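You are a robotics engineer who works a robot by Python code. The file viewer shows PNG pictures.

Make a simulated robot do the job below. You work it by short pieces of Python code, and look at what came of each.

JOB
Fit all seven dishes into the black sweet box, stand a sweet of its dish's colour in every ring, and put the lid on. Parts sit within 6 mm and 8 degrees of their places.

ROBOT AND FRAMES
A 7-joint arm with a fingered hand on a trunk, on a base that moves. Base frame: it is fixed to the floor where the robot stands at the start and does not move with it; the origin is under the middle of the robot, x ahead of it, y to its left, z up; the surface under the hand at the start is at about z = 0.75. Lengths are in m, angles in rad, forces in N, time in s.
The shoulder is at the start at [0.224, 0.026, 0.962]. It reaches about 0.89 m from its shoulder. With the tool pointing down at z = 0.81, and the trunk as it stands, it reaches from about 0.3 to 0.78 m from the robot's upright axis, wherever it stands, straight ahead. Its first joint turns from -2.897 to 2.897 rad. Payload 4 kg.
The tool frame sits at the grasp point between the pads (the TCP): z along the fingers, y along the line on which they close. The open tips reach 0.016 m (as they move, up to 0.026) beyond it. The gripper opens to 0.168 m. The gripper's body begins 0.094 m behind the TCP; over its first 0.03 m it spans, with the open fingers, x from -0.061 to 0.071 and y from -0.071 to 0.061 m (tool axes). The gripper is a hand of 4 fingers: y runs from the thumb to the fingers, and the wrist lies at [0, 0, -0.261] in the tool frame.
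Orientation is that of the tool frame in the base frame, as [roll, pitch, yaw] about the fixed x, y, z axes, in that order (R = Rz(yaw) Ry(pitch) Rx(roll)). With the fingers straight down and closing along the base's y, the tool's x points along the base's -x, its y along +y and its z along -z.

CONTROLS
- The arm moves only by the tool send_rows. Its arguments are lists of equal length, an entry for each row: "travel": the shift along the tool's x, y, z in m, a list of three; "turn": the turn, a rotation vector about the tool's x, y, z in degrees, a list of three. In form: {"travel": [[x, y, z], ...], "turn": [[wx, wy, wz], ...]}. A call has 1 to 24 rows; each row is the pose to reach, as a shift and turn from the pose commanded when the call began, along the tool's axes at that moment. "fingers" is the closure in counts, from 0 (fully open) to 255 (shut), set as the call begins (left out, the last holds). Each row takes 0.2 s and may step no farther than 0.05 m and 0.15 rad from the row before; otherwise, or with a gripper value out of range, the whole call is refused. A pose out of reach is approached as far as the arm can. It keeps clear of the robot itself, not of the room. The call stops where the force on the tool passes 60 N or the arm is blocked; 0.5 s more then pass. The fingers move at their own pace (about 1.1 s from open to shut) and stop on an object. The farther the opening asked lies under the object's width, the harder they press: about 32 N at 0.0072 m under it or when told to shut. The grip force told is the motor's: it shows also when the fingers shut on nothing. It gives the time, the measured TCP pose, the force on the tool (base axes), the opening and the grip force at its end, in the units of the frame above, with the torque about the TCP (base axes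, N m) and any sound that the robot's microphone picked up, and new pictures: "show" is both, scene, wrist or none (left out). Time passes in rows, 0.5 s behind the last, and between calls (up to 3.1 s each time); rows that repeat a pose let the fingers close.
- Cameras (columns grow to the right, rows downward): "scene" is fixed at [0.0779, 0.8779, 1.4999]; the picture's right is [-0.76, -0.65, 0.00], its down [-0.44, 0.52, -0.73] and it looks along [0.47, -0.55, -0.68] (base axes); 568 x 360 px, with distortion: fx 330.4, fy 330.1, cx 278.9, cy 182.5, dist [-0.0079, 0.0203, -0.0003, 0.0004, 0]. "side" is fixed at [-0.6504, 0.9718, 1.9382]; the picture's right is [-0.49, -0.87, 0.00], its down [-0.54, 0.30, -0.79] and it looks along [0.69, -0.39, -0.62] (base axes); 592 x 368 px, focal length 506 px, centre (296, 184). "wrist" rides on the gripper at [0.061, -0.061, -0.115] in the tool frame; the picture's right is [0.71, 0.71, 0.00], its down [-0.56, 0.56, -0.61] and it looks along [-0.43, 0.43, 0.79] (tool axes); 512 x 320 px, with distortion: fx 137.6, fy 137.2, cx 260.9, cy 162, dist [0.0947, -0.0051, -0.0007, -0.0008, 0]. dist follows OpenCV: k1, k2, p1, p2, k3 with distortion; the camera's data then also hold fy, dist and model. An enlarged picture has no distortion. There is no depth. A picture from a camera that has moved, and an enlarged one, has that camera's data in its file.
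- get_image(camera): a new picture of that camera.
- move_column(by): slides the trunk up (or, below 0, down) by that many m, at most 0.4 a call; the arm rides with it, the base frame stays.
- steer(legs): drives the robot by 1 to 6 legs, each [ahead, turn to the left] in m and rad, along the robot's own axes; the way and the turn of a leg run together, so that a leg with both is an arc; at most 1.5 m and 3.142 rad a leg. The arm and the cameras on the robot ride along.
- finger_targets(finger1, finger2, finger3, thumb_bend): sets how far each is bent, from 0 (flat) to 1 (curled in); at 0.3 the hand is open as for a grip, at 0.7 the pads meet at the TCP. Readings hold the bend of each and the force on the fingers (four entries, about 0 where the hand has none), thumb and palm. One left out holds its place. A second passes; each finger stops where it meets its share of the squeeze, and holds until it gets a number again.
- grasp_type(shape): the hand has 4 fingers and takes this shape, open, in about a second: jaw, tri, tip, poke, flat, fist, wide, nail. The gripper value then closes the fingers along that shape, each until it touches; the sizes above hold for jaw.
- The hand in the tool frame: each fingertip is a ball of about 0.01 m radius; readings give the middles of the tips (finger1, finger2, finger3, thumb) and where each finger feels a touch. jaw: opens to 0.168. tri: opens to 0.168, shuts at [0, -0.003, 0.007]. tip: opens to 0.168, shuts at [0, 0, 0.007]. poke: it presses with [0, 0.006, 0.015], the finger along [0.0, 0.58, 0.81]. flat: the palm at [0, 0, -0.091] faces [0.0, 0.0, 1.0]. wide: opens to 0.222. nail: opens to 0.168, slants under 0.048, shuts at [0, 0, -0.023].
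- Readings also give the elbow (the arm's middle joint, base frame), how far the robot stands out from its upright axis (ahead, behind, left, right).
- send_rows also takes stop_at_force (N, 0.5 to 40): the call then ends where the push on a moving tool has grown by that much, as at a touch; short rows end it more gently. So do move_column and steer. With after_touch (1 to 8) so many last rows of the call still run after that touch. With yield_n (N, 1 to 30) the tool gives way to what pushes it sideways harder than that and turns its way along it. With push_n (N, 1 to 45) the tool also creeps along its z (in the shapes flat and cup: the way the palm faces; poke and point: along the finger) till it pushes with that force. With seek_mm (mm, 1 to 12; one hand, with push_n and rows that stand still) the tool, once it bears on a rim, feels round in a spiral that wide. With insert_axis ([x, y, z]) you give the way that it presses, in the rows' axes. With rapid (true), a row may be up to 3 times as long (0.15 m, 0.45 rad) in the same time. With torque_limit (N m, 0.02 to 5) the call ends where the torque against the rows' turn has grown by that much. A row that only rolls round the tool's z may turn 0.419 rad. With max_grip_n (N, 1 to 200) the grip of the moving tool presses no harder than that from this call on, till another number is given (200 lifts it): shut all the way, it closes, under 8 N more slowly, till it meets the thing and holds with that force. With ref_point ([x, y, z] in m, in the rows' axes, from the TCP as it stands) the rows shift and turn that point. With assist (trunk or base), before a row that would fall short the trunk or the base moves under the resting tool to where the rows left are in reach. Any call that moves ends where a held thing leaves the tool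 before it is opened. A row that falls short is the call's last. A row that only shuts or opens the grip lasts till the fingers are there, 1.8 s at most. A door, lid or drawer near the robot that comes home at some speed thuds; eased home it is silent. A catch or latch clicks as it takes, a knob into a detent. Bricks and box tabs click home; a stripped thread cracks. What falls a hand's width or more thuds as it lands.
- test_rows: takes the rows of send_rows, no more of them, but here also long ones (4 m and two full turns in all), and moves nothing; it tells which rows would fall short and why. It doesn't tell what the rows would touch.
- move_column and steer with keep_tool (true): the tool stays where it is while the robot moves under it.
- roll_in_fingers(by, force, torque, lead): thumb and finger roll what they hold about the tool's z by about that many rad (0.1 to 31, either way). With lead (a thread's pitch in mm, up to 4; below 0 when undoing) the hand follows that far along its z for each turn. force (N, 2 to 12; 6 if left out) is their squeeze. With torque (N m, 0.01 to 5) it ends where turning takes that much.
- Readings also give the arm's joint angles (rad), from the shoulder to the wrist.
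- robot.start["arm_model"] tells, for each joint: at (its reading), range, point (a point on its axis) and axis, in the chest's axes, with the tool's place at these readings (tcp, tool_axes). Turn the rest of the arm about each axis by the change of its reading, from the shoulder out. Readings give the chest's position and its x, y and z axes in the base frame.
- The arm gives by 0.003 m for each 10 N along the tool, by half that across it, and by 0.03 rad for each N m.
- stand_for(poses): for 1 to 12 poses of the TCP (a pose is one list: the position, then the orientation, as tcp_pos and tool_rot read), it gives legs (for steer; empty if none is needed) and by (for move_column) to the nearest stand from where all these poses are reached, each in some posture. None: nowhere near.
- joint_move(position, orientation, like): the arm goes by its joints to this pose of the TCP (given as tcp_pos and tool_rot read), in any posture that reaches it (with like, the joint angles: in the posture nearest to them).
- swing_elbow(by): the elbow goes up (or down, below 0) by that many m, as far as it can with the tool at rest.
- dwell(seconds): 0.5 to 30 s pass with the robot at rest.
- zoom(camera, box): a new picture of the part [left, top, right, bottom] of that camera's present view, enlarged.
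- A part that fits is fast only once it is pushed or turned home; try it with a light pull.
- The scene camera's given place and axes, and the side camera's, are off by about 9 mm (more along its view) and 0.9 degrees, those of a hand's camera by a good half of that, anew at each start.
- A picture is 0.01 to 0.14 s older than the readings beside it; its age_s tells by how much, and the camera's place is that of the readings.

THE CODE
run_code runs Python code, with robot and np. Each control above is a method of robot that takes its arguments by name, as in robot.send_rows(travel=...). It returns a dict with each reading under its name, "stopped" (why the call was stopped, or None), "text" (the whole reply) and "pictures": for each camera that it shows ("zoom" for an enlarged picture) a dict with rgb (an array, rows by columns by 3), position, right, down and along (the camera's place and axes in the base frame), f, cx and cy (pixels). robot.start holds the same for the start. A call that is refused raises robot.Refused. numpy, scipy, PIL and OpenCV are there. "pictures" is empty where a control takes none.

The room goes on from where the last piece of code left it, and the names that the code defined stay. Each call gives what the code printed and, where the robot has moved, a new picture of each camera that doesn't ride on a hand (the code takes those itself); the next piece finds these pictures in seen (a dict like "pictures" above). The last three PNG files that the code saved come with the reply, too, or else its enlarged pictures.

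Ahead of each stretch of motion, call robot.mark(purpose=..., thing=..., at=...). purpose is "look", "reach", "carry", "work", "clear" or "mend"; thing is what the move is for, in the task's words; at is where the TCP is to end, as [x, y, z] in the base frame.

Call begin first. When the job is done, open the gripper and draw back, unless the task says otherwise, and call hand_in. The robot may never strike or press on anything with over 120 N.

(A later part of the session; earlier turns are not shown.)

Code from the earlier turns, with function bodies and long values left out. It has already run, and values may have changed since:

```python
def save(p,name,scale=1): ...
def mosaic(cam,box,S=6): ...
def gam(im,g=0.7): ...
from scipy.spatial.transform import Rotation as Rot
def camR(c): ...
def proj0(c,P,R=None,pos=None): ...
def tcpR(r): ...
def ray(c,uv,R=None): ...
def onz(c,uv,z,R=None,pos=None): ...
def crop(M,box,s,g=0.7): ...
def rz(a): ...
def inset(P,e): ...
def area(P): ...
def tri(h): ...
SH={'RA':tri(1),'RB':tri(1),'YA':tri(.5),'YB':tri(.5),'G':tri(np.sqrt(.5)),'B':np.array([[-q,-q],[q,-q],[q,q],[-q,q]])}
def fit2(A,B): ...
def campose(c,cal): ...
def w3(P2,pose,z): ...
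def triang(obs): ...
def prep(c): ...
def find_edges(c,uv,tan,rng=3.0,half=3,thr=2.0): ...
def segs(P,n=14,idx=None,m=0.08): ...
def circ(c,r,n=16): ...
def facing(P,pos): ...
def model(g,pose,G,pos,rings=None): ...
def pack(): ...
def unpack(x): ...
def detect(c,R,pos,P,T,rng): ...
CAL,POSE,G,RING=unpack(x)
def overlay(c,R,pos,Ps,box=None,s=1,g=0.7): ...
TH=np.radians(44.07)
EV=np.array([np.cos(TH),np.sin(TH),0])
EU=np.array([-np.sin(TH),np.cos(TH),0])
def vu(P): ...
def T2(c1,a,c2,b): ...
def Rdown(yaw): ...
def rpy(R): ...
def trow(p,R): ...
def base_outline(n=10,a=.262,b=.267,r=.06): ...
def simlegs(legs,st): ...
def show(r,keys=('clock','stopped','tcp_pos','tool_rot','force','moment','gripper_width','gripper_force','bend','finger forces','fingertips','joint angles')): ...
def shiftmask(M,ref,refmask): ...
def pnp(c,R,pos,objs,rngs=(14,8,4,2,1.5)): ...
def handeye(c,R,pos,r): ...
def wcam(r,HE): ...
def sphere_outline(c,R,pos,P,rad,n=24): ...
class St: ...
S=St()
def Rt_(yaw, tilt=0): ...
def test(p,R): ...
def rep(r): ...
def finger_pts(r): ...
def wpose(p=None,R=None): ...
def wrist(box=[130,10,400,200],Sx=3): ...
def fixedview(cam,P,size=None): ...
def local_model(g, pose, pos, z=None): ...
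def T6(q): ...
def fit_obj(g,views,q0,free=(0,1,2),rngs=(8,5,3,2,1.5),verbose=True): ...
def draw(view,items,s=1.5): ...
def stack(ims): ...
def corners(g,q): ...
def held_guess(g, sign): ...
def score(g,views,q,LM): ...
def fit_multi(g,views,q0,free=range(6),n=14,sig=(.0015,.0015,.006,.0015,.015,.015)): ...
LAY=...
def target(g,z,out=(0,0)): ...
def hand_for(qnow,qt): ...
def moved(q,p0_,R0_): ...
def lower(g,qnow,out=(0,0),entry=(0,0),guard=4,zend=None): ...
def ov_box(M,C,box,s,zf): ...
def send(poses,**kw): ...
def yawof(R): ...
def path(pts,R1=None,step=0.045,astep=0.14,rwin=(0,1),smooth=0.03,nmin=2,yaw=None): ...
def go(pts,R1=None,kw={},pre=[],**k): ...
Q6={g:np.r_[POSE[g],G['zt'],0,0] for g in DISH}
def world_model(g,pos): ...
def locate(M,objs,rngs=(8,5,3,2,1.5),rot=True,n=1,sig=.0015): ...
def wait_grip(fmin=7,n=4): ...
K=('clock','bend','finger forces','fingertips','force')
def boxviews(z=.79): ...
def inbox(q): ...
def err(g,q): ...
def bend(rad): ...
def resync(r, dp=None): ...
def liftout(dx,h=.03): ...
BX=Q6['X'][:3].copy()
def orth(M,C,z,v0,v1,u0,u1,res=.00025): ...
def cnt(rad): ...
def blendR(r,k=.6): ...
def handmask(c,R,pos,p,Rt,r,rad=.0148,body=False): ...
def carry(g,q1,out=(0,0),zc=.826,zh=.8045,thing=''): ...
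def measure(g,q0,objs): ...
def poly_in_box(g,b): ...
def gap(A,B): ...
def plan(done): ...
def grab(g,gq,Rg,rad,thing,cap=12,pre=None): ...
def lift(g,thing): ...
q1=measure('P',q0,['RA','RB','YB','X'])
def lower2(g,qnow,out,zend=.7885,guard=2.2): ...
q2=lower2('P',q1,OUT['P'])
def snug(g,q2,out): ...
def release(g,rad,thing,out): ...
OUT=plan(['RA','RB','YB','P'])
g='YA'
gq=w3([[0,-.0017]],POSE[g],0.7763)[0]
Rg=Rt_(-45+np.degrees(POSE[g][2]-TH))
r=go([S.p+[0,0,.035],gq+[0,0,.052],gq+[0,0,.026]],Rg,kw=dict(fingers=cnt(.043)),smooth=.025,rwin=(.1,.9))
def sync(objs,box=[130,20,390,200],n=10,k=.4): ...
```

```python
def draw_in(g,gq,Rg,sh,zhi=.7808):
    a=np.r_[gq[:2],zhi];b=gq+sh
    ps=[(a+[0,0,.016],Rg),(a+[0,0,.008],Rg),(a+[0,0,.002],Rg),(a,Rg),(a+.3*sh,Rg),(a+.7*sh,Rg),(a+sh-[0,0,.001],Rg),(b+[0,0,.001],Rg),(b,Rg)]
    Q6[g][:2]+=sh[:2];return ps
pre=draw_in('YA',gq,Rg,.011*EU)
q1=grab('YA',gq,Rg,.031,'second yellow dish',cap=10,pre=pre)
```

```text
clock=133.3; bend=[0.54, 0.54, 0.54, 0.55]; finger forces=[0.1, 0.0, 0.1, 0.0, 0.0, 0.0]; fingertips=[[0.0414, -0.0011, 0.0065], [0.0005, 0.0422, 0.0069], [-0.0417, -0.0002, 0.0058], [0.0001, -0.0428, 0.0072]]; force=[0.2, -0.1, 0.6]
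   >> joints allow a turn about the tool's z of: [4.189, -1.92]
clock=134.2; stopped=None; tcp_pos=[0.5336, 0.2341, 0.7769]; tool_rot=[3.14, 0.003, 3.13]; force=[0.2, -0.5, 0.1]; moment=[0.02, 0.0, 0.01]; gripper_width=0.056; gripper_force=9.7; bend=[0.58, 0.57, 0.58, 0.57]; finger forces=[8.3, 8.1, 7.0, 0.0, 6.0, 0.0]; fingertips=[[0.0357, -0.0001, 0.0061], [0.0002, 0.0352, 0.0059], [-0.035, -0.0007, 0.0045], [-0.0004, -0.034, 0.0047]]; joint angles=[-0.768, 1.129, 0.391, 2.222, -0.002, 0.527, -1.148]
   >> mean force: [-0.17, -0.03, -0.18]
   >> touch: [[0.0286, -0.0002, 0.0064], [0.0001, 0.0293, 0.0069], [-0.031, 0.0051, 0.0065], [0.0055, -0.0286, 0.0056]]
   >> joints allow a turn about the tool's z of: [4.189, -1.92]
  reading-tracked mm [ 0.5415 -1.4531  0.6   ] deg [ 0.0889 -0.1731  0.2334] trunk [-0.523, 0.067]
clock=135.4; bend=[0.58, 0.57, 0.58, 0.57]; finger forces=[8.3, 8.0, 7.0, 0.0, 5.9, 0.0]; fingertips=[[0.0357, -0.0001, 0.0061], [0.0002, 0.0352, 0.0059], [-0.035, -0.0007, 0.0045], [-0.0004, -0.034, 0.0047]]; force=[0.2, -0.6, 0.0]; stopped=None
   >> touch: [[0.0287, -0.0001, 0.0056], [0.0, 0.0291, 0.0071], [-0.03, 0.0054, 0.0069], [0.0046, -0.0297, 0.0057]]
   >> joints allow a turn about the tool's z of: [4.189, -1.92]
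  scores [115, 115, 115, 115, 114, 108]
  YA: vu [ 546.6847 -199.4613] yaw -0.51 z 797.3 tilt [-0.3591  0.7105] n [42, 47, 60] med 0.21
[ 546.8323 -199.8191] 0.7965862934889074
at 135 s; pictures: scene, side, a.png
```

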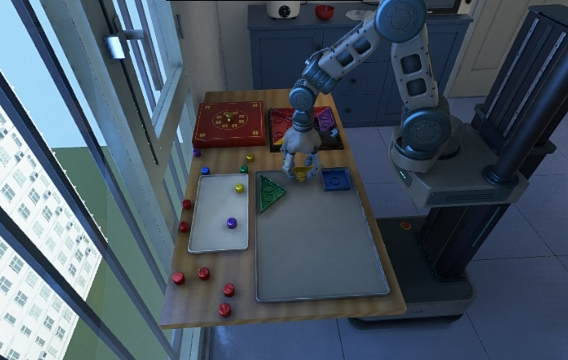

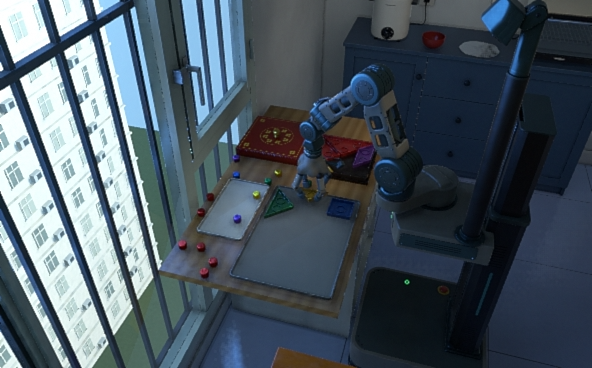

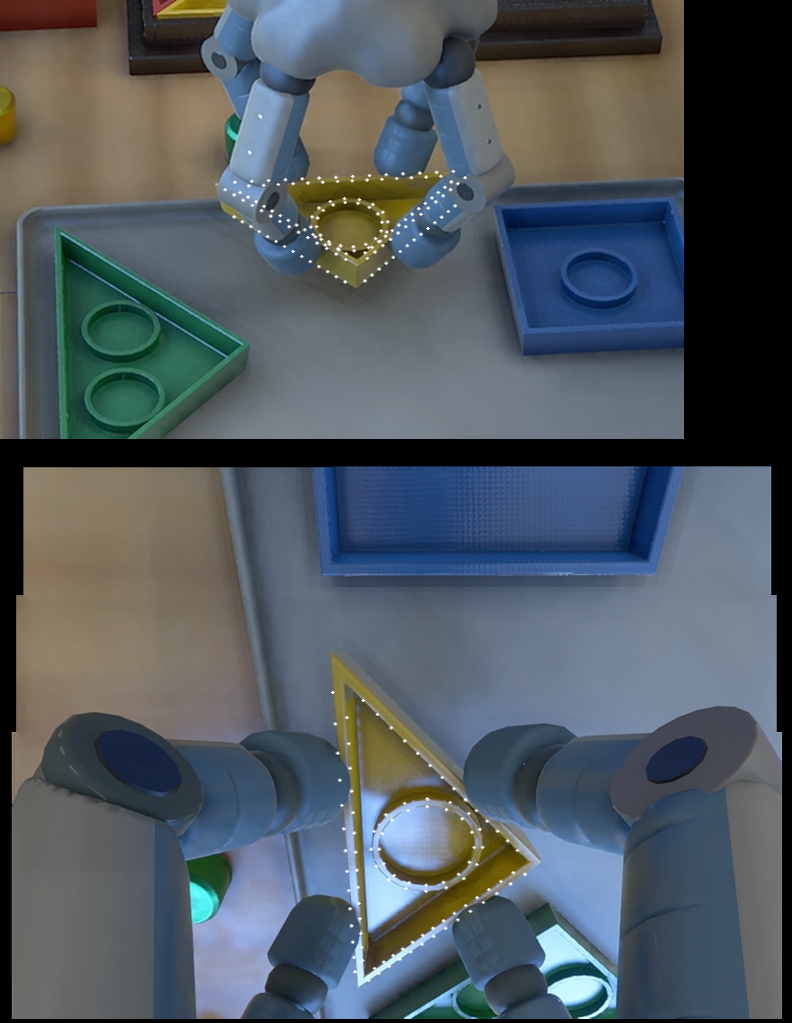

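```python
q1[4:]*=.6
q0=carry('YA',q1,OUT['YA'],thing='second yellow dish')
q1=measure('YA',q0,['RA','RB','YB','P','X'])
```

```text
clock=138.9; stopped=None; tcp_pos=[0.6685, -0.0278, 0.807]; tool_rot=[3.127, -0.001, 1.564]; force=[-0.1, 0.2, -0.3]; moment=[0.02, -0.01, 0.04]; gripper_width=0.0541; gripper_force=10.5; bend=[0.58, 0.58, 0.58, 0.58]; finger forces=[9.3, 9.3, 7.1, 0.1, 6.3, 0.0]; fingertips=[[0.0357, -0.0001, 0.0061], [0.0002, 0.0352, 0.0059], [-0.035, -0.0002, 0.0057], [-0.0003, -0.0344, 0.0061]]; joint angles=[-0.284, 1.388, 0.428, 1.993, -0.005, 0.707, -0.321]
   >> touch: [[0.0296, -0.0001, 0.0063], [0.0, 0.029, 0.0067], [-0.03, 0.0053, 0.0069], [0.0049, -0.0287, 0.0071]]
   >> joints allow a turn about the tool's z of: [3.316, -2.618]
  reading-tracked mm [ 0.2752 -0.5532 -0.4724] deg [ 0.2031 -0.3843  0.2926] trunk [-0.523, 0.067]
  vision-tracked vu mm [ 1.426  -0.2875 -0.3121] deg [ 0.0312 -0.1239  0.1291] score [138, 138, 138, 88, 80, 71, 70, 60] of 207
  scores [56, 56, 56, 56, 56, 56]
  YA: vu [ 464.5717 -484.6979] yaw -90.09 z 803.2 tilt [-0.0783 -1.1921] n [63] med 0.12
  YA off nominal: v,u mm [1.036  1.4101] yaw 0.21 z 803.2
  scores [149, 149, 149, 149, 149, 149]
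  YA: vu [ 464.5308 -484.7579] yaw -90.08 z 803.0 tilt [-0.3266 -1.4223] n [50, 55, 63] med 0.15
  YA off nominal: v,u mm [0.9954 1.3498] yaw 0.21 z 803.0
at 139 s; pictures: scene, side, a.png
```

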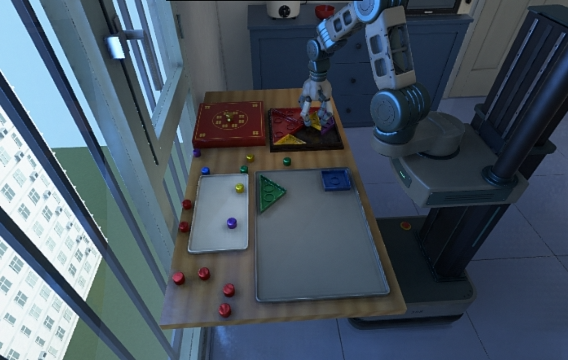

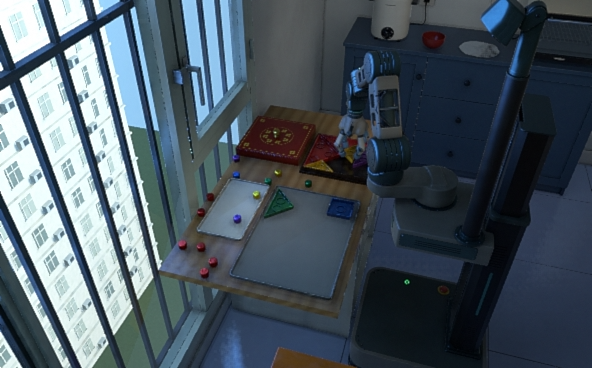

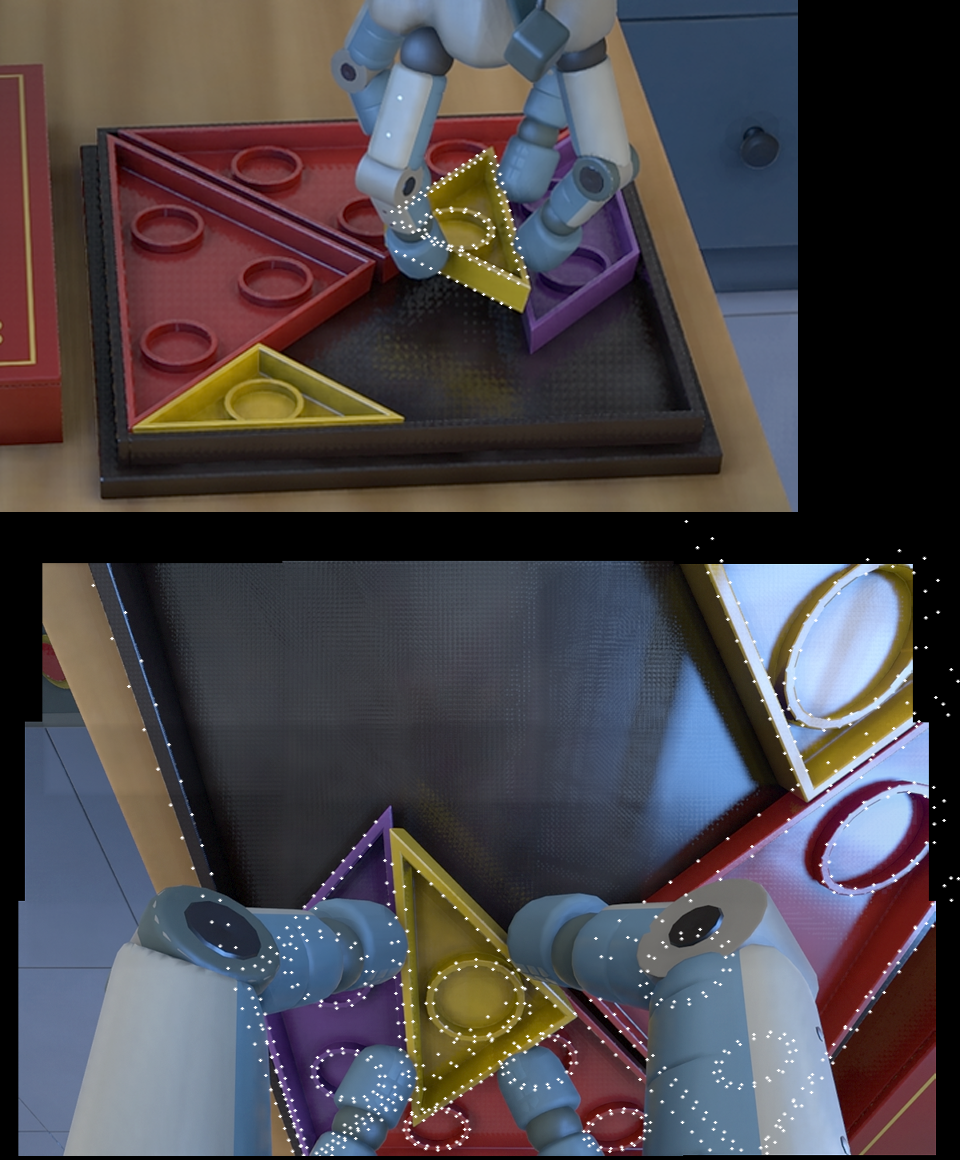

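```python
q2=lower2('YA',q1,(-.0004,.0015))
```

```text
clock=141.4; stopped=stopped in row 8: the force on the tool changed by as much as was asked; the commanded pose now lies on the row's line, as far along as the tool got; tcp_pos=[0.668, -0.0282, 0.794]; tool_rot=[-3.132, 0.011, 1.554]; force=[-0.7, 0.1, 1.3]; moment=[-0.01, -0.02, 0.01]; gripper_width=0.0555; gripper_force=10.4; bend=[0.58, 0.58, 0.58, 0.57]; finger forces=[9.4, 9.1, 8.3, 0.1, 6.1, 0.1]; fingertips=[[0.0357, -0.0001, 0.0061], [0.0002, 0.0352, 0.0059], [-0.035, -0.0002, 0.0057], [-0.0003, -0.0344, 0.0061]]; joint angles=[-0.276, 1.361, 0.475, 1.979, 0.019, 0.695, -0.312]
   >> touch: [[0.0286, 0.0001, 0.0056], [-0.0003, 0.029, 0.0075], [-0.0305, 0.0052, 0.008], [0.0044, -0.0292, 0.0074]]
   >> joints allow a turn about the tool's z of: [3.316, -2.618]
   >> stopped in row 8: the force on the tool changed by as much as was asked; the commanded pose now lies on the row's line, as far along as the tool got
  reading-tracked mm [-0.4237 -0.9412  1.3361] deg [ 0.1737 -0.175  -0.2071] trunk [-0.521, 0.069]
  scores [92, 92, 92, 92, 92, 92]
  YA: vu [ 463.4013 -485.4517] yaw -90.58 z 790.0 tilt [0.0776 0.1496] n [51, 52] med 0.14
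  YA off nominal: v,u mm [-0.1306  0.6502] yaw -0.29 z 790.0
at 141 s; pictures: scene, side, a.png
```

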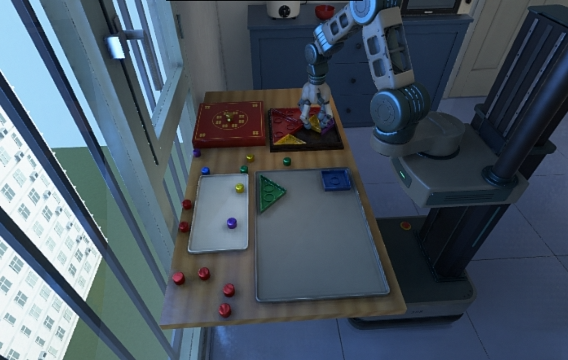

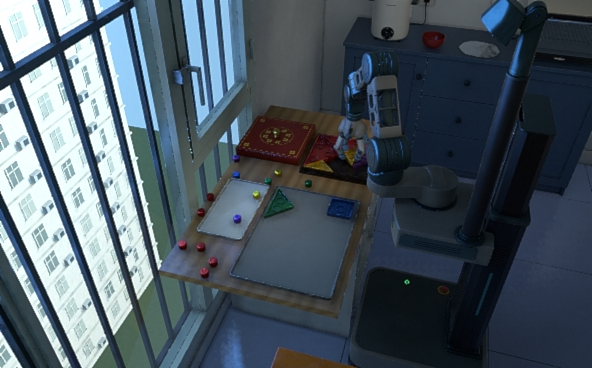

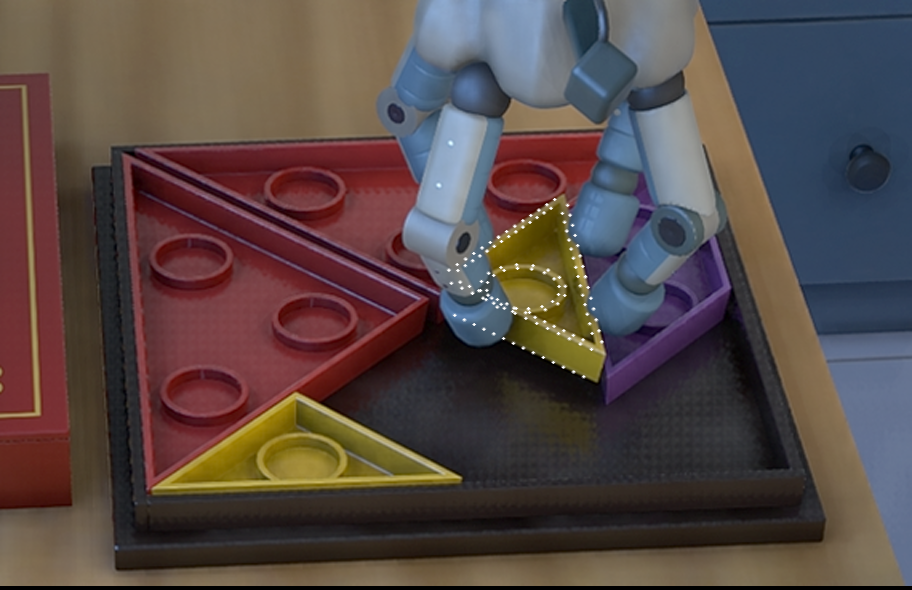

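```python
q=release('YA',.043,'second yellow dish',(-.0001,.001))
```

```text
clock=142.7; bend=[0.54, 0.55, 0.54, 0.54]; finger forces=[0.0, 0.0, 0.0, 0.0, 0.1, 0.0]; fingertips=[[0.0421, -0.0005, 0.0072], [0.0007, 0.0423, 0.0058], [-0.0413, -0.0006, 0.0076], [0.0004, -0.0425, 0.0068]]; force=[-0.8, -1.0, -0.8]; stopped=None
   >> joints allow a turn about the tool's z of: [3.316, -2.618]
  scores [149, 149, 149, 149, 149, 149]
  YA: vu [ 464.1643 -484.0947] yaw -90.48 z 780.7 tilt [-0.1023  0.0293] n [76, 86] med 0.10
  YA off nominal: v,u mm [0.6254 2.0111] yaw -0.18 z 780.7
at 143 s; pictures: scene, side, a.png
```

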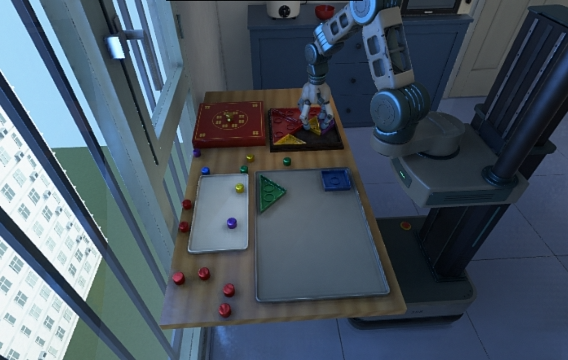

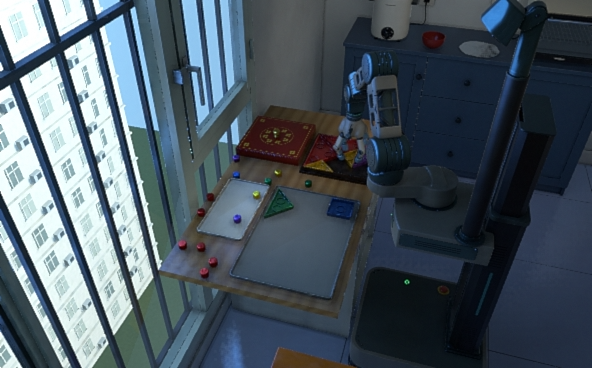

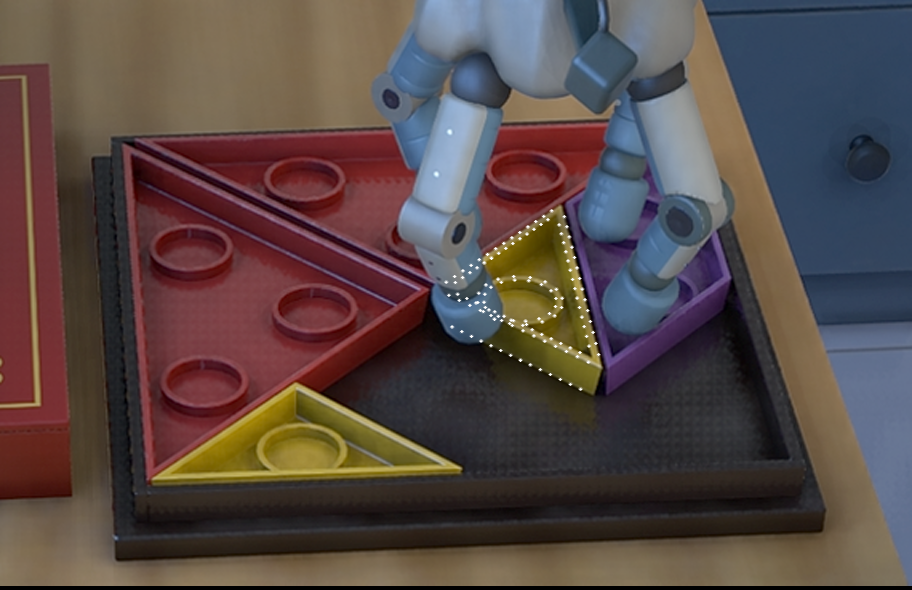

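```python
Q6['YA'][3:]=[.7807,0,0]
blendR(S.r,.6)
g='G';gq=w3([[0,-.0014]],POSE[g],0.7763)[0];Rg=Rt_(-135+np.degrees(POSE[g][2]-TH)-90)
robot.mark(purpose='reach',thing='green dish',at=(gq-.01*EV).tolist())
r=go([S.p+[0,0,.035],gq+[0,0,.052],gq+[0,0,.026]],Rg,kw=dict(fingers=cnt(.0555)),smooth=.025,rwin=(.1,.9));rep(r)
sync(['G'])
V=boxviews(.785)
for k in ('RA','RB','YB','P','YA'): Q6[k]=fit_multi(k,V,Q6[k],free=(0,1,2),n=3);err(k,Q6[k])
Q6['X']=fit_multi('X',V,Q6['X'],free=(0,1,2),n=2);print(vu(BX[:2])*1000)
OUT=plan(['RA','RB','YB','P','YA'])
```

```text
clock=145.7; stopped=None; tcp_pos=[0.5646, 0.3501, 0.8]; tool_rot=[-3.14, 0.004, 1.555]; force=[-0.6, 1.3, -0.7]; moment=[0.0, 0.01, 0.01]; gripper_width=0.0903; gripper_force=0.0; bend=[0.49, 0.48, 0.49, 0.48]; finger forces=[0.0, 0.0, 0.1, 0.0, 0.1, 0.1]; fingertips=[[0.0545, -0.0005, 0.0065], [0.0, 0.0552, 0.006], [-0.0542, 0.0008, 0.0072], [0.0002, -0.0555, 0.0075]]; joint angles=[-0.796, 0.92, 0.567, 1.791, 0.003, 0.787, 0.66]
   >> joints allow a turn about the tool's z of: [2.269, -3.84]
  reading-tracked mm [-1.3504 -2.1018 -2.3   ] deg [-0.2277  0.0949 -0.0026] trunk [-0.521, 0.069]
  vision-tracked vu mm [-1.7873  1.7228 -1.5442] deg [-0.3219  0.5377 -0.1214] score [106, 106, 70, 69, 68, 64, 60, 57, 55, 41] of 132
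  scores [204, 204, 204]
  RA: vu [ 585.1005 -484.8165] yaw 89.66 z 780.7 tilt [0. 0.] n [65, 193] med 0.27
  RA off nominal: v,u mm [1.5638 1.9102] yaw -0.04 z 780.7
  scores [238, 237, 237]
  RB: vu [ 500.8855 -566.3726] yaw -0.61 z 780.7 tilt [0. 0.] n [160, 180] med 0.31
  RB off nominal: v,u mm [-2.2314 -0.0772] yaw -0.32 z 780.7
  scores [162, 162, 162]
  YB: vu [ 565.2705 -385.4532] yaw 179.24 z 780.7 tilt [0. 0.] n [73, 130] med 0.23
  YB off nominal: v,u mm [1.2239 1.1703] yaw -0.46 z 780.7
  scores [278, 278, 182]
  P: vu [ 413.147 -513.481] yaw -90.49 z 780.7 tilt [0. 0.] n [172, 143] med 0.12
  P off nominal: v,u mm [-0.2403  2.3633] yaw -0.20 z 780.7
  scores [219, 219, 219]
  YA: vu [ 464.1854 -484.0907] yaw -90.50 z 780.7 tilt [0. 0.] n [121, 116] med 0.11
  YA off nominal: v,u mm [0.6466 2.0152] yaw -0.21 z 780.7
  scores [243, 243]
  X: vu [ 503.6025 -486.1621] yaw -0.23 z 778.6 tilt [0. 0.] n [151, 227] med 0.24
[ 503.528  -486.3079]
  plan {'G': [-0.8, 0.8], 'B': [1.2, 1.0]} least gap 0.50
at 146 s; pictures: scene, side, a.png
```

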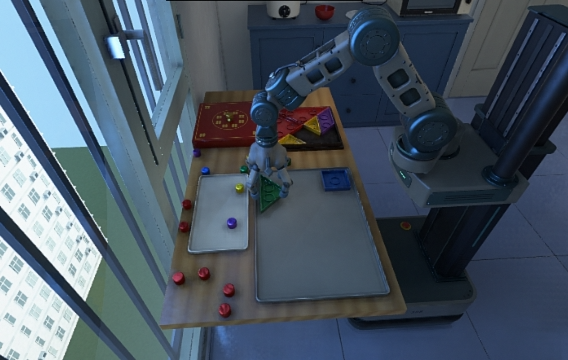

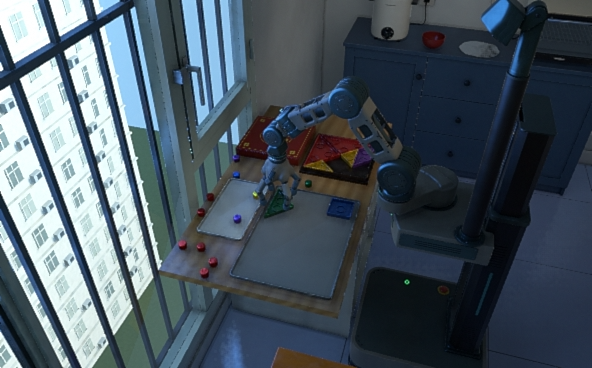

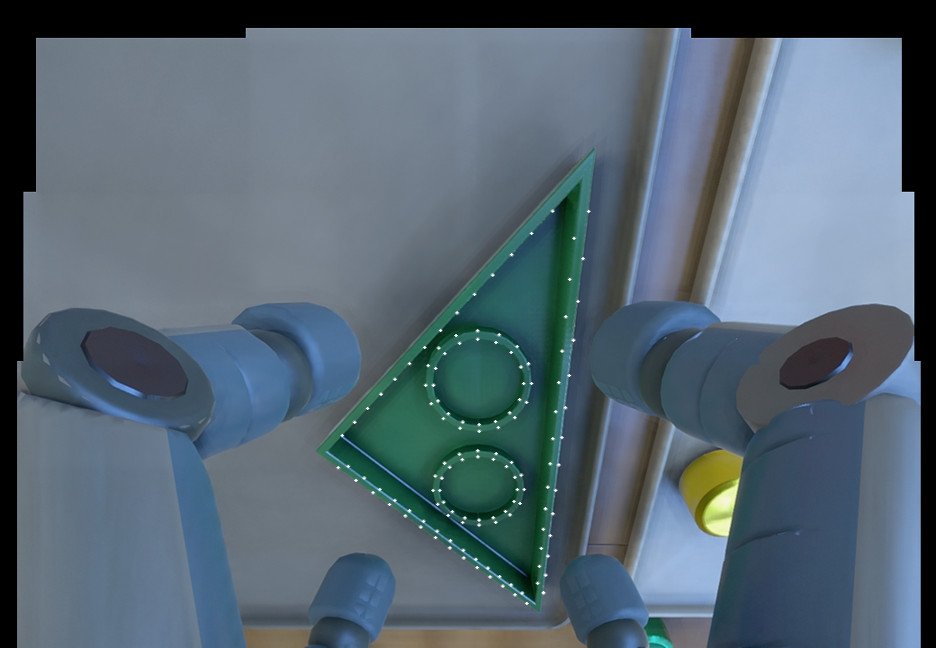

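```python
pre=draw_in('G',gq,Rg,-.010*EV)
q1=grab('G',gq,Rg,.040,'green dish',cap=12,pre=pre)
```

```text
clock=147.8; bend=[0.49, 0.48, 0.49, 0.48]; finger forces=[0.0, 0.2, 0.0, 0.0, 0.0, 0.0]; fingertips=[[0.054, 0.0001, 0.0073], [0.0, 0.0552, 0.006], [-0.0542, 0.0008, 0.0072], [0.0002, -0.0555, 0.0075]]; force=[0.9, 0.7, -0.1]
   >> joints allow a turn about the tool's z of: [2.269, -3.84]
clock=148.9; stopped=None; tcp_pos=[0.5606, 0.3431, 0.7764]; tool_rot=[3.141, 0.002, 1.555]; force=[-0.1, 0.7, -0.6]; moment=[0.03, -0.01, 0.02]; gripper_width=0.0753; gripper_force=12.3; bend=[0.52, 0.52, 0.52, 0.52]; finger forces=[9.7, 8.5, 10.8, 0.0, 11.4, 0.1]; fingertips=[[0.0468, 0.0007, 0.0069], [-0.0005, 0.0465, 0.0053], [-0.0469, -0.0007, 0.0065], [-0.0002, -0.0469, 0.0075]]; joint angles=[-0.799, 0.934, 0.604, 1.833, 0.002, 0.707, 0.649]
   >> mean force: [-0.23, 0.1, 0.03]
   >> touch: [[0.0415, -0.0053, 0.0061], [-0.005, 0.0418, 0.006], [-0.0405, 0.0001, 0.0067], [0.0, -0.0413, 0.0061]]
   >> joints allow a turn about the tool's z of: [2.269, -3.84]
  reading-tracked mm [ 1.8345 -2.1464  0.1   ] deg [-0.1151 -0.0321 -0.0023] trunk [-0.521, 0.069]
clock=150.2; bend=[0.52, 0.52, 0.52, 0.52]; finger forces=[10.2, 8.3, 11.0, 0.1, 11.4, 0.1]; fingertips=[[0.0458, 0.0001, 0.0079], [-0.0005, 0.0465, 0.0053], [-0.0469, -0.0007, 0.0065], [-0.0002, -0.0469, 0.0075]]; force=[-0.7, 0.1, -1.3]; stopped=None
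   >> touch: [[0.0415, -0.0058, 0.0056], [-0.0048, 0.0424, 0.0064], [-0.041, -0.0003, 0.0064], [-0.0001, -0.0413, 0.0069]]
   >> joints allow a turn about the tool's z of: [2.269, -3.84]
  scores [149, 149, 148, 148, 148, 148]
  G: vu [ 640.0355 -140.1656] yaw 90.12 z 798.1 tilt [ 1.2526 -0.8531] n [64, 86, 107] med 0.41
[ 640.1993 -140.5863] 0.7965862934889074
at 150 s; pictures: scene, side, a.png
```

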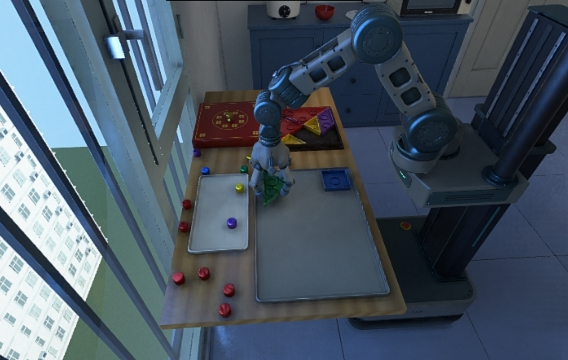

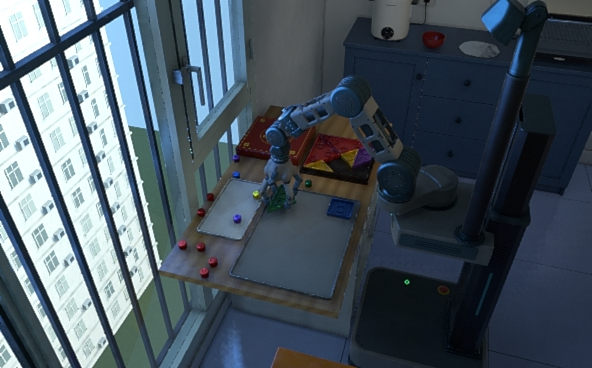

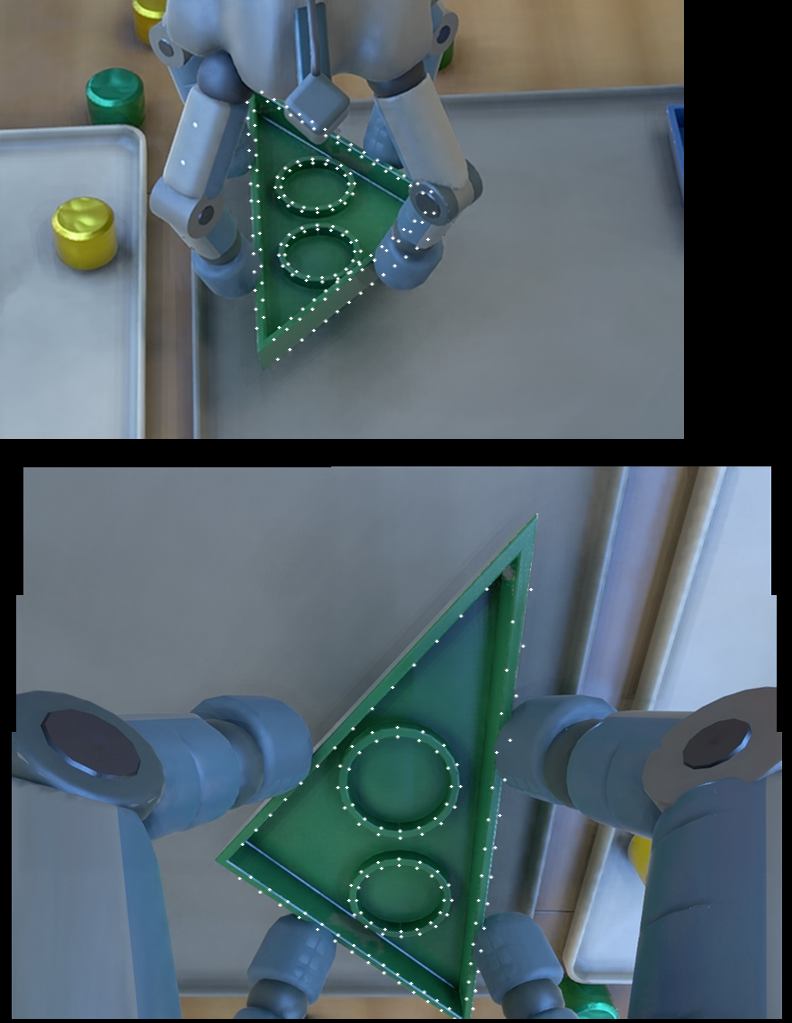

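```python
q1[4:]*=.3
ph,Rh=hand_for(q1,target('G',.79,OUT['G']));t=test(ph,Rh);print(t)
if t.startswith('every'):
    q0=carry('G',q1,OUT['G'],thing='green dish')
    q1=measure('G',q0,['RA','RB','YB','P','YA','X'])
```

```text
every row is in reach
clock=152.9; stopped=None; tcp_pos=[0.5889, 0.001, 0.807]; tool_rot=[3.139, 0.004, 0.767]; force=[-1.0, -0.2, -1.1]; moment=[0.02, -0.01, 0.02]; gripper_width=0.0753; gripper_force=11.6; bend=[0.52, 0.53, 0.52, 0.52]; finger forces=[10.6, 8.7, 11.8, 0.0, 11.9, 0.0]; fingertips=[[0.0458, 0.0001, 0.0079], [-0.0005, 0.0465, 0.0053], [-0.0469, -0.0007, 0.0065], [0.0001, -0.0472, 0.0061]]; joint angles=[-0.452, 1.552, 0.281, 2.231, 0.005, 0.632, 0.471]
   >> touch: [[0.042, -0.0051, 0.0061], [-0.0045, 0.0418, 0.0058], [-0.041, 0.0, 0.0072], [0.0, -0.0391, 0.0058]]
   >> joints allow a turn about the tool's z of: [2.443, -3.491]
  reading-tracked mm [ 1.5269 -1.8127  0.2638] deg [ 0.1044 -0.2013  0.2649] trunk [-0.521, 0.069]
  vision-tracked vu mm [ 1.7482 -2.6928  0.1306] deg [ 0.0973 -0.1466  0.2081] score [132, 86, 74, 73, 67, 54, 53, 40] of 200
  scores [87, 87, 87, 87, 87, 87]
  G: vu [ 424.397  -408.3258] yaw 44.73 z 803.2 tilt [-0.1103 -0.3261] n [109] med 0.26
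  G off nominal: v,u mm [ 0.4697 -2.4251] yaw 0.03 z 803.2
  scores [189, 189, 189, 189, 189, 189]
  G: vu [ 424.3646 -408.3528] yaw 44.74 z 803.2 tilt [-0.1223 -0.2912] n [71, 76, 109] med 0.28
  G off nominal: v,u mm [ 0.4375 -2.4523] yaw 0.04 z 803.2
at 153 s; pictures: scene, side, a.png
```

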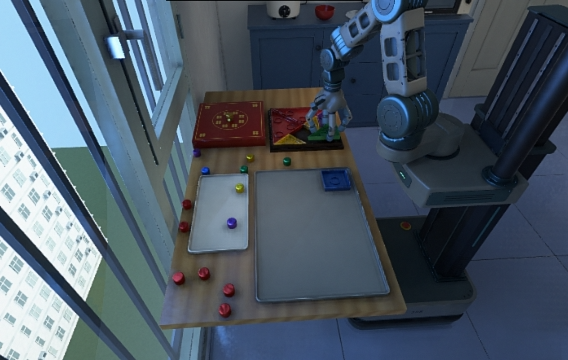

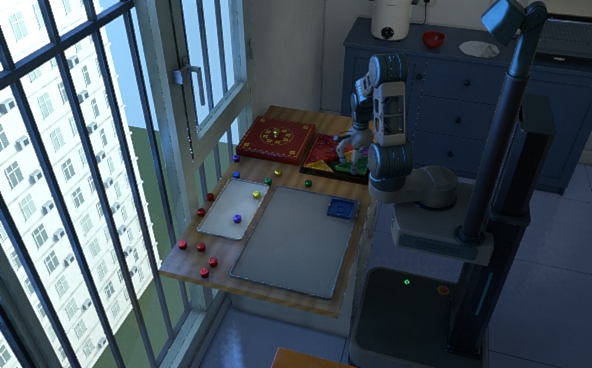

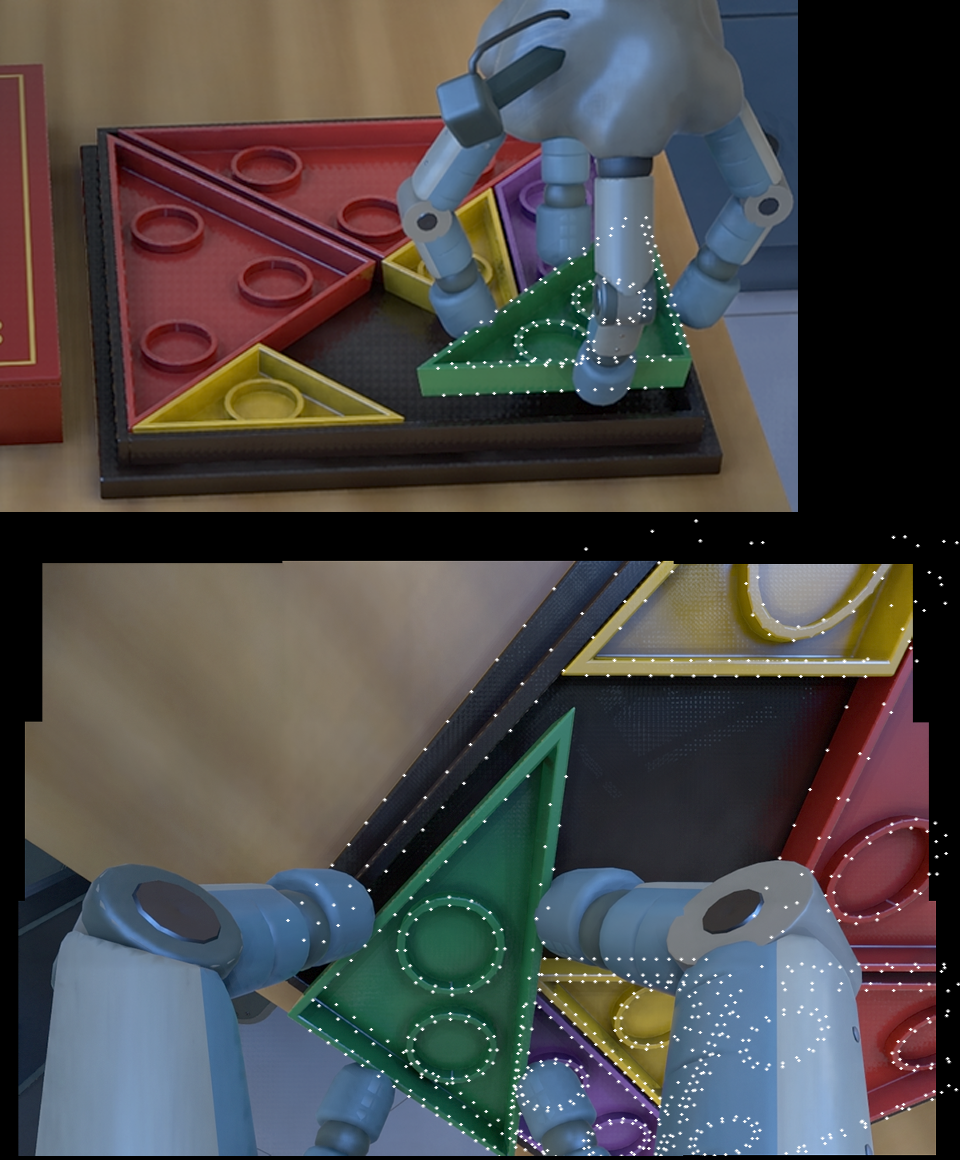

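```python
import inspect
print(q1,OUT,S.p,vu(S.p))
print(LAY)
print({k:np.round(v,4) for k,v in Q6.items()})
```

```text
[ 0.5889  0.0018  1.5501  0.8032  0.002  -0.0051] {'G': array([-0.0008,  0.0008]), 'B': array([0.0012, 0.001 ])} [0.5905 0.0021 0.8069] [ 0.4257 -0.4092  0.8069]
{'RA': ((0.08, 0), 90), 'RB': ((0, -0.08), 0), 'G': ((-0.08, 0.08), 45), 'YB': ((0.06, 0.1), 180), 'B': ((0, 0.06), 225), 'YA': ((-0.04, 0), -90), 'P': ((-0.09, -0.03), -90)}
{'RA': array([0.7576, 0.0586, 2.3341, 0.7807, 0.    , 0.    ]), 'RB': array([ 0.7538, -0.0585,  0.7585,  0.7807,  0.    ,  0.    ]), 'YA': array([ 0.6702, -0.025 , -0.8104,  0.7807,  0.    ,  0.    ]), 'YB': array([0.6742, 0.1162, 3.8976, 0.7807, 0.    , 0.    ]), 'G': array([0.5578, 0.3443, 2.3404, 0.7726, 0.    , 0.    ]), 'B': array([ 0.438 ,  0.1724, -2.3717,  0.7726,  0.    ,  0.    ]), 'P': array([ 0.654 , -0.0816, -0.8102,  0.7807,  0.    ,  0.    ]), 'X': array([0.7   , 0.001 , 0.7651, 0.7786, 0.    , 0.    ]), 'L': array([0.9299, 0.1681, 0.7694, 0.7888, 0.    , 0.    ])}
at 153 s; pictures: none, as the robot has not moved
```

```python
robot.mark(purpose='carry',thing='green dish',at=(S.p-[0,0,.0147]).tolist())
q2=lower2('G',q1,OUT['G'])
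```

```text
clock=155.0; stopped=None; tcp_pos=[0.587, 0.0021, 0.7923]; tool_rot=[-3.137, 0.012, 0.765]; force=[0.3, 0.0, -1.5]; moment=[0.01, 0.02, 0.01]; gripper_width=0.0764; gripper_force=12.6; bend=[0.52, 0.53, 0.52, 0.51]; finger forces=[10.3, 8.5, 12.0, 0.1, 11.8, 0.1]; fingertips=[[0.0458, 0.0001, 0.0079], [-0.0005, 0.0465, 0.0053], [-0.0483, -0.0002, 0.0064], [0.0001, -0.0472, 0.0061]]; joint angles=[-0.452, 1.543, 0.323, 2.239, 0.01, 0.592, 0.478]
   >> touch: [[0.0418, -0.0048, 0.0058], [-0.0051, 0.0416, 0.0062], [-0.0407, 0.0001, 0.0061], [-0.0006, -0.0406, 0.0066]]
   >> joints allow a turn about the tool's z of: [2.443, -3.491]
  reading-tracked mm [-0.4044 -1.4917  0.0987] deg [ 0.0265  0.1575 -0.0254] trunk [-0.521, 0.069]
  scores [120, 120, 120, 120, 120, 120]
  G: vu [ 423.5973 -404.5449] yaw 44.82 z 789.5 tilt [0.2475 0.1559] n [69, 84] med 0.19
  G off nominal: v,u mm [-0.3494  1.3516] yaw 0.11 z 789.5
at 155 s; pictures: scene, side, a.png
```

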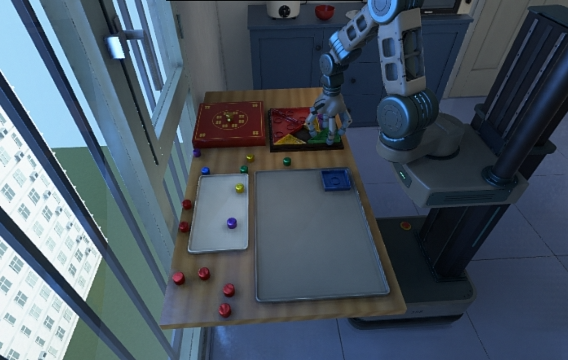

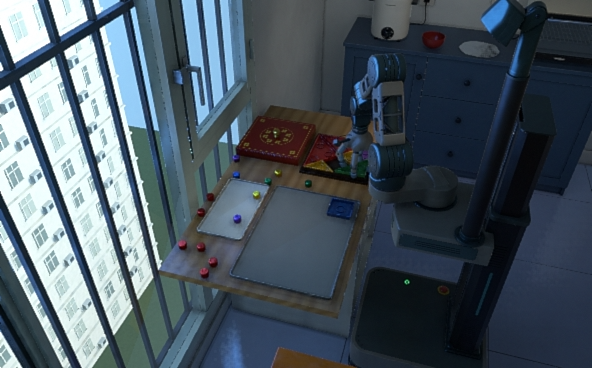

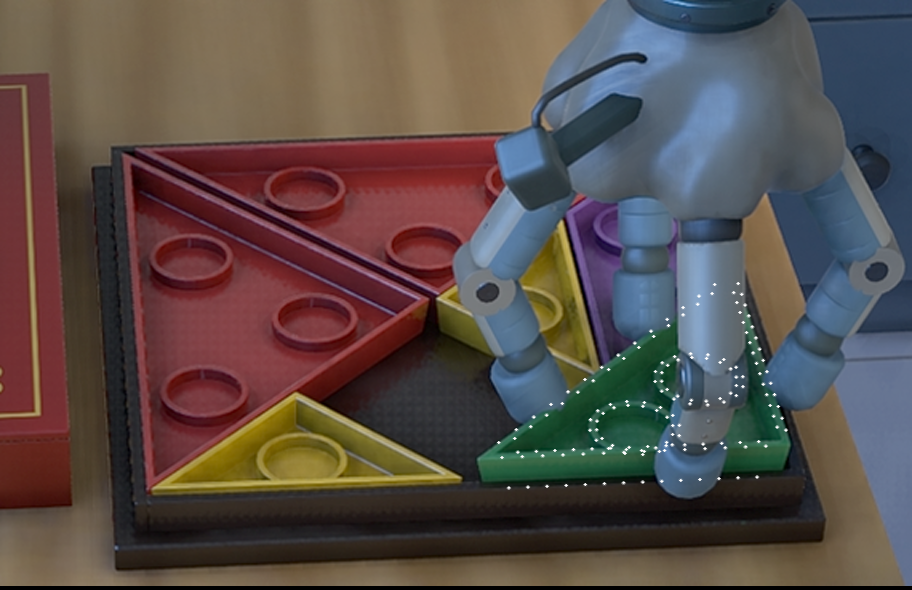

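```python
q=release('G',.055,'green dish',OUT['G'])
```

```text
clock=156.0; bend=[0.48, 0.49, 0.49, 0.48]; finger forces=[0.0, 0.0, 0.0, 0.0, 0.0, 0.0]; fingertips=[[0.0555, 0.0002, 0.006], [-0.0003, 0.0537, 0.0061], [-0.0542, 0.0, 0.0059], [-0.0003, -0.0556, 0.0059]]; force=[0.3, 0.4, 0.0]; stopped=None
   >> joints allow a turn about the tool's z of: [2.443, -3.491]
  scores [152, 151, 151, 151, 151, 151]
  G: vu [ 423.1256 -404.1659] yaw 44.71 z 780.8 tilt [ 0.0011 -0.0876] n [91, 96] med 0.17
  G off nominal: v,u mm [-0.823   1.7282] yaw 0.01 z 780.8
at 156 s; pictures: scene, side, a.png
```

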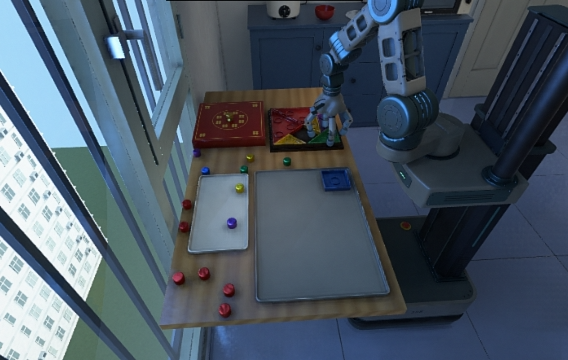

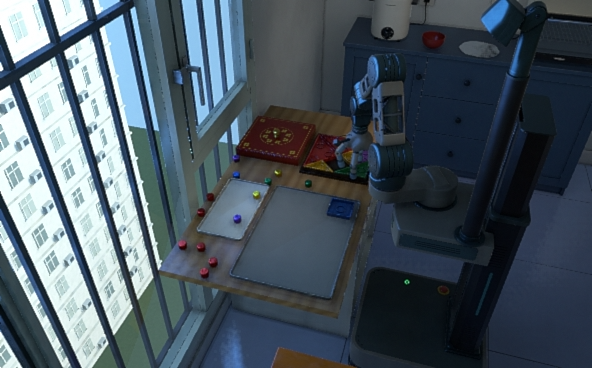

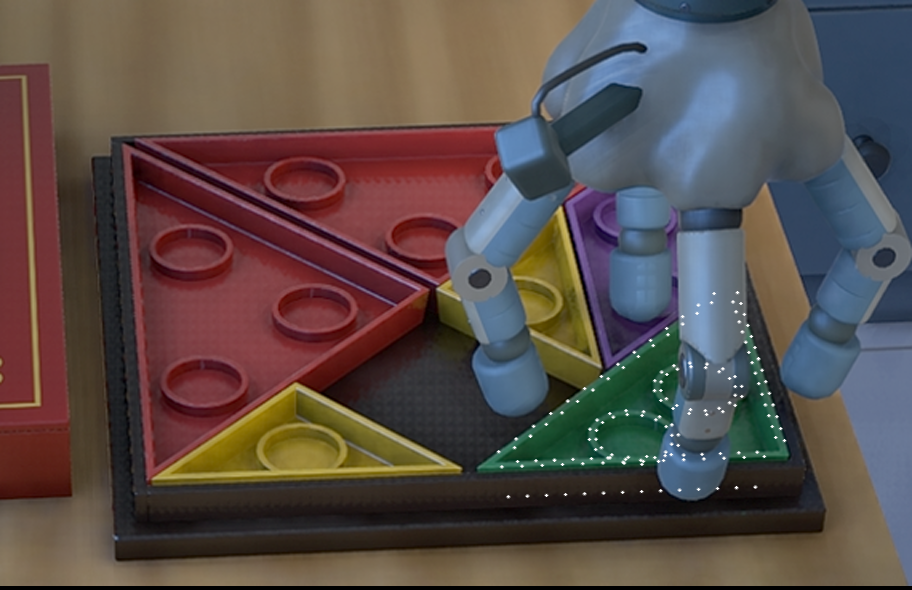

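```python
Q6['G'][3:]=[.7807,0,0]
OUT=plan(['RA','RB','YB','YA','P','G'])
pts=w3(np.array([[.07,.07],[-.07,.07],[.07,-.07],[-.07,-.07]]),Q6['B'][:3],.765)
V=[fixedview('scene',pts),fixedview('side',pts)]
qb=fit_multi('B',V,Q6['B'],n=12,sig=(.0015,.0015,.02,.001,.005,.005));print(vu(np.r_[qb[:2],0]),np.degrees(qb[2]-TH),qb)
save(stack([draw(V[0],[('B',qb)],1.6)]),'a.png')
print(SH['B'],yawof(S.R))
```

```text
plan {'B': [1.2, 1.0]} least gap 0.69
  scores [256, 256, 256, 256, 256, 256]
  B: vu [ 434.6267 -180.6696] yaw -180.02 z 772.7 tilt [-0.0246  0.0269] n [144, 142] med 0.16
[ 0.4346 -0.1807  0.    ] -180.02017357899632 [ 0.4379  0.1725 -2.3728  0.7727 -0.0006  0.    ]
[[-0.1768 -0.1768]
 [ 0.1768 -0.1768]
 [ 0.1768  0.1768]
 [-0.1768  0.1768]] -180.2161360987192
at 156 s; pictures: a.png
```

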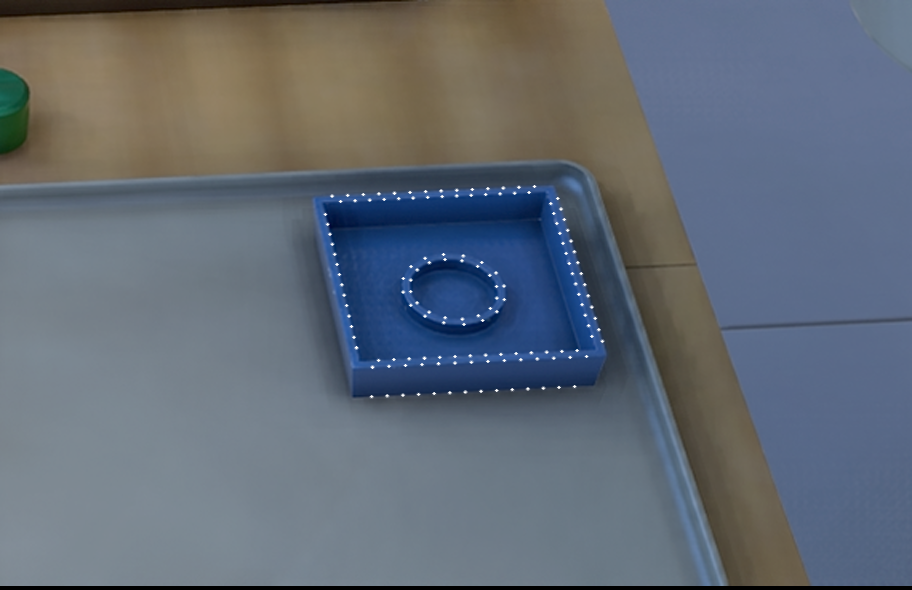

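```python
Q6['B'][:3]=qb[:3];g='B'
gq=np.r_[qb[:2],.7763];Rg=Rt_(-180)
robot.mark(purpose='reach',thing='blue dish',at=gq.tolist())
r=go([S.p+[0,0,.035],gq+[0,0,.052],gq+[0,0,.026]],Rg,kw=dict(fingers=cnt(.0555)),smooth=.025,rwin=(.1,.9));rep(r)
sync(['B'])
print(vu(S.p)*1000,yawof(S.R))
```

```text
clock=158.3; stopped=None; tcp_pos=[0.437, 0.1714, 0.8022]; tool_rot=[-3.138, 0.0, 0.763]; force=[-0.1, 1.0, -0.3]; moment=[0.01, -0.04, 0.01]; gripper_width=0.0905; gripper_force=0.1; bend=[0.48, 0.49, 0.49, 0.48]; finger forces=[0.1, 0.1, 0.0, 0.0, 0.0, 0.0]; fingertips=[[0.0555, 0.0002, 0.006], [-0.0003, 0.0537, 0.0061], [-0.0542, 0.0, 0.0059], [-0.0003, -0.0556, 0.0059]]; joint angles=[-0.955, 1.45, 0.038, 2.548, -0.003, 0.559, 1.08]
   >> joints allow a turn about the tool's z of: [1.92, -4.189]
  reading-tracked mm [-0.9375 -1.0894 -0.1   ] deg [ 0.1483  0.1427 -0.3533] trunk [-0.521, 0.069]
  vision-tracked vu mm [ 0.3688 -0.047  -0.5451] deg [ 0.2206  0.1901 -0.3083] score [92, 92, 92, 92, 62, 57, 57, 53, 50, 50] of 110
[ 434.9955 -180.7165  801.7549] -180.12336634769886
at 158 s; pictures: scene, side, a.png
```

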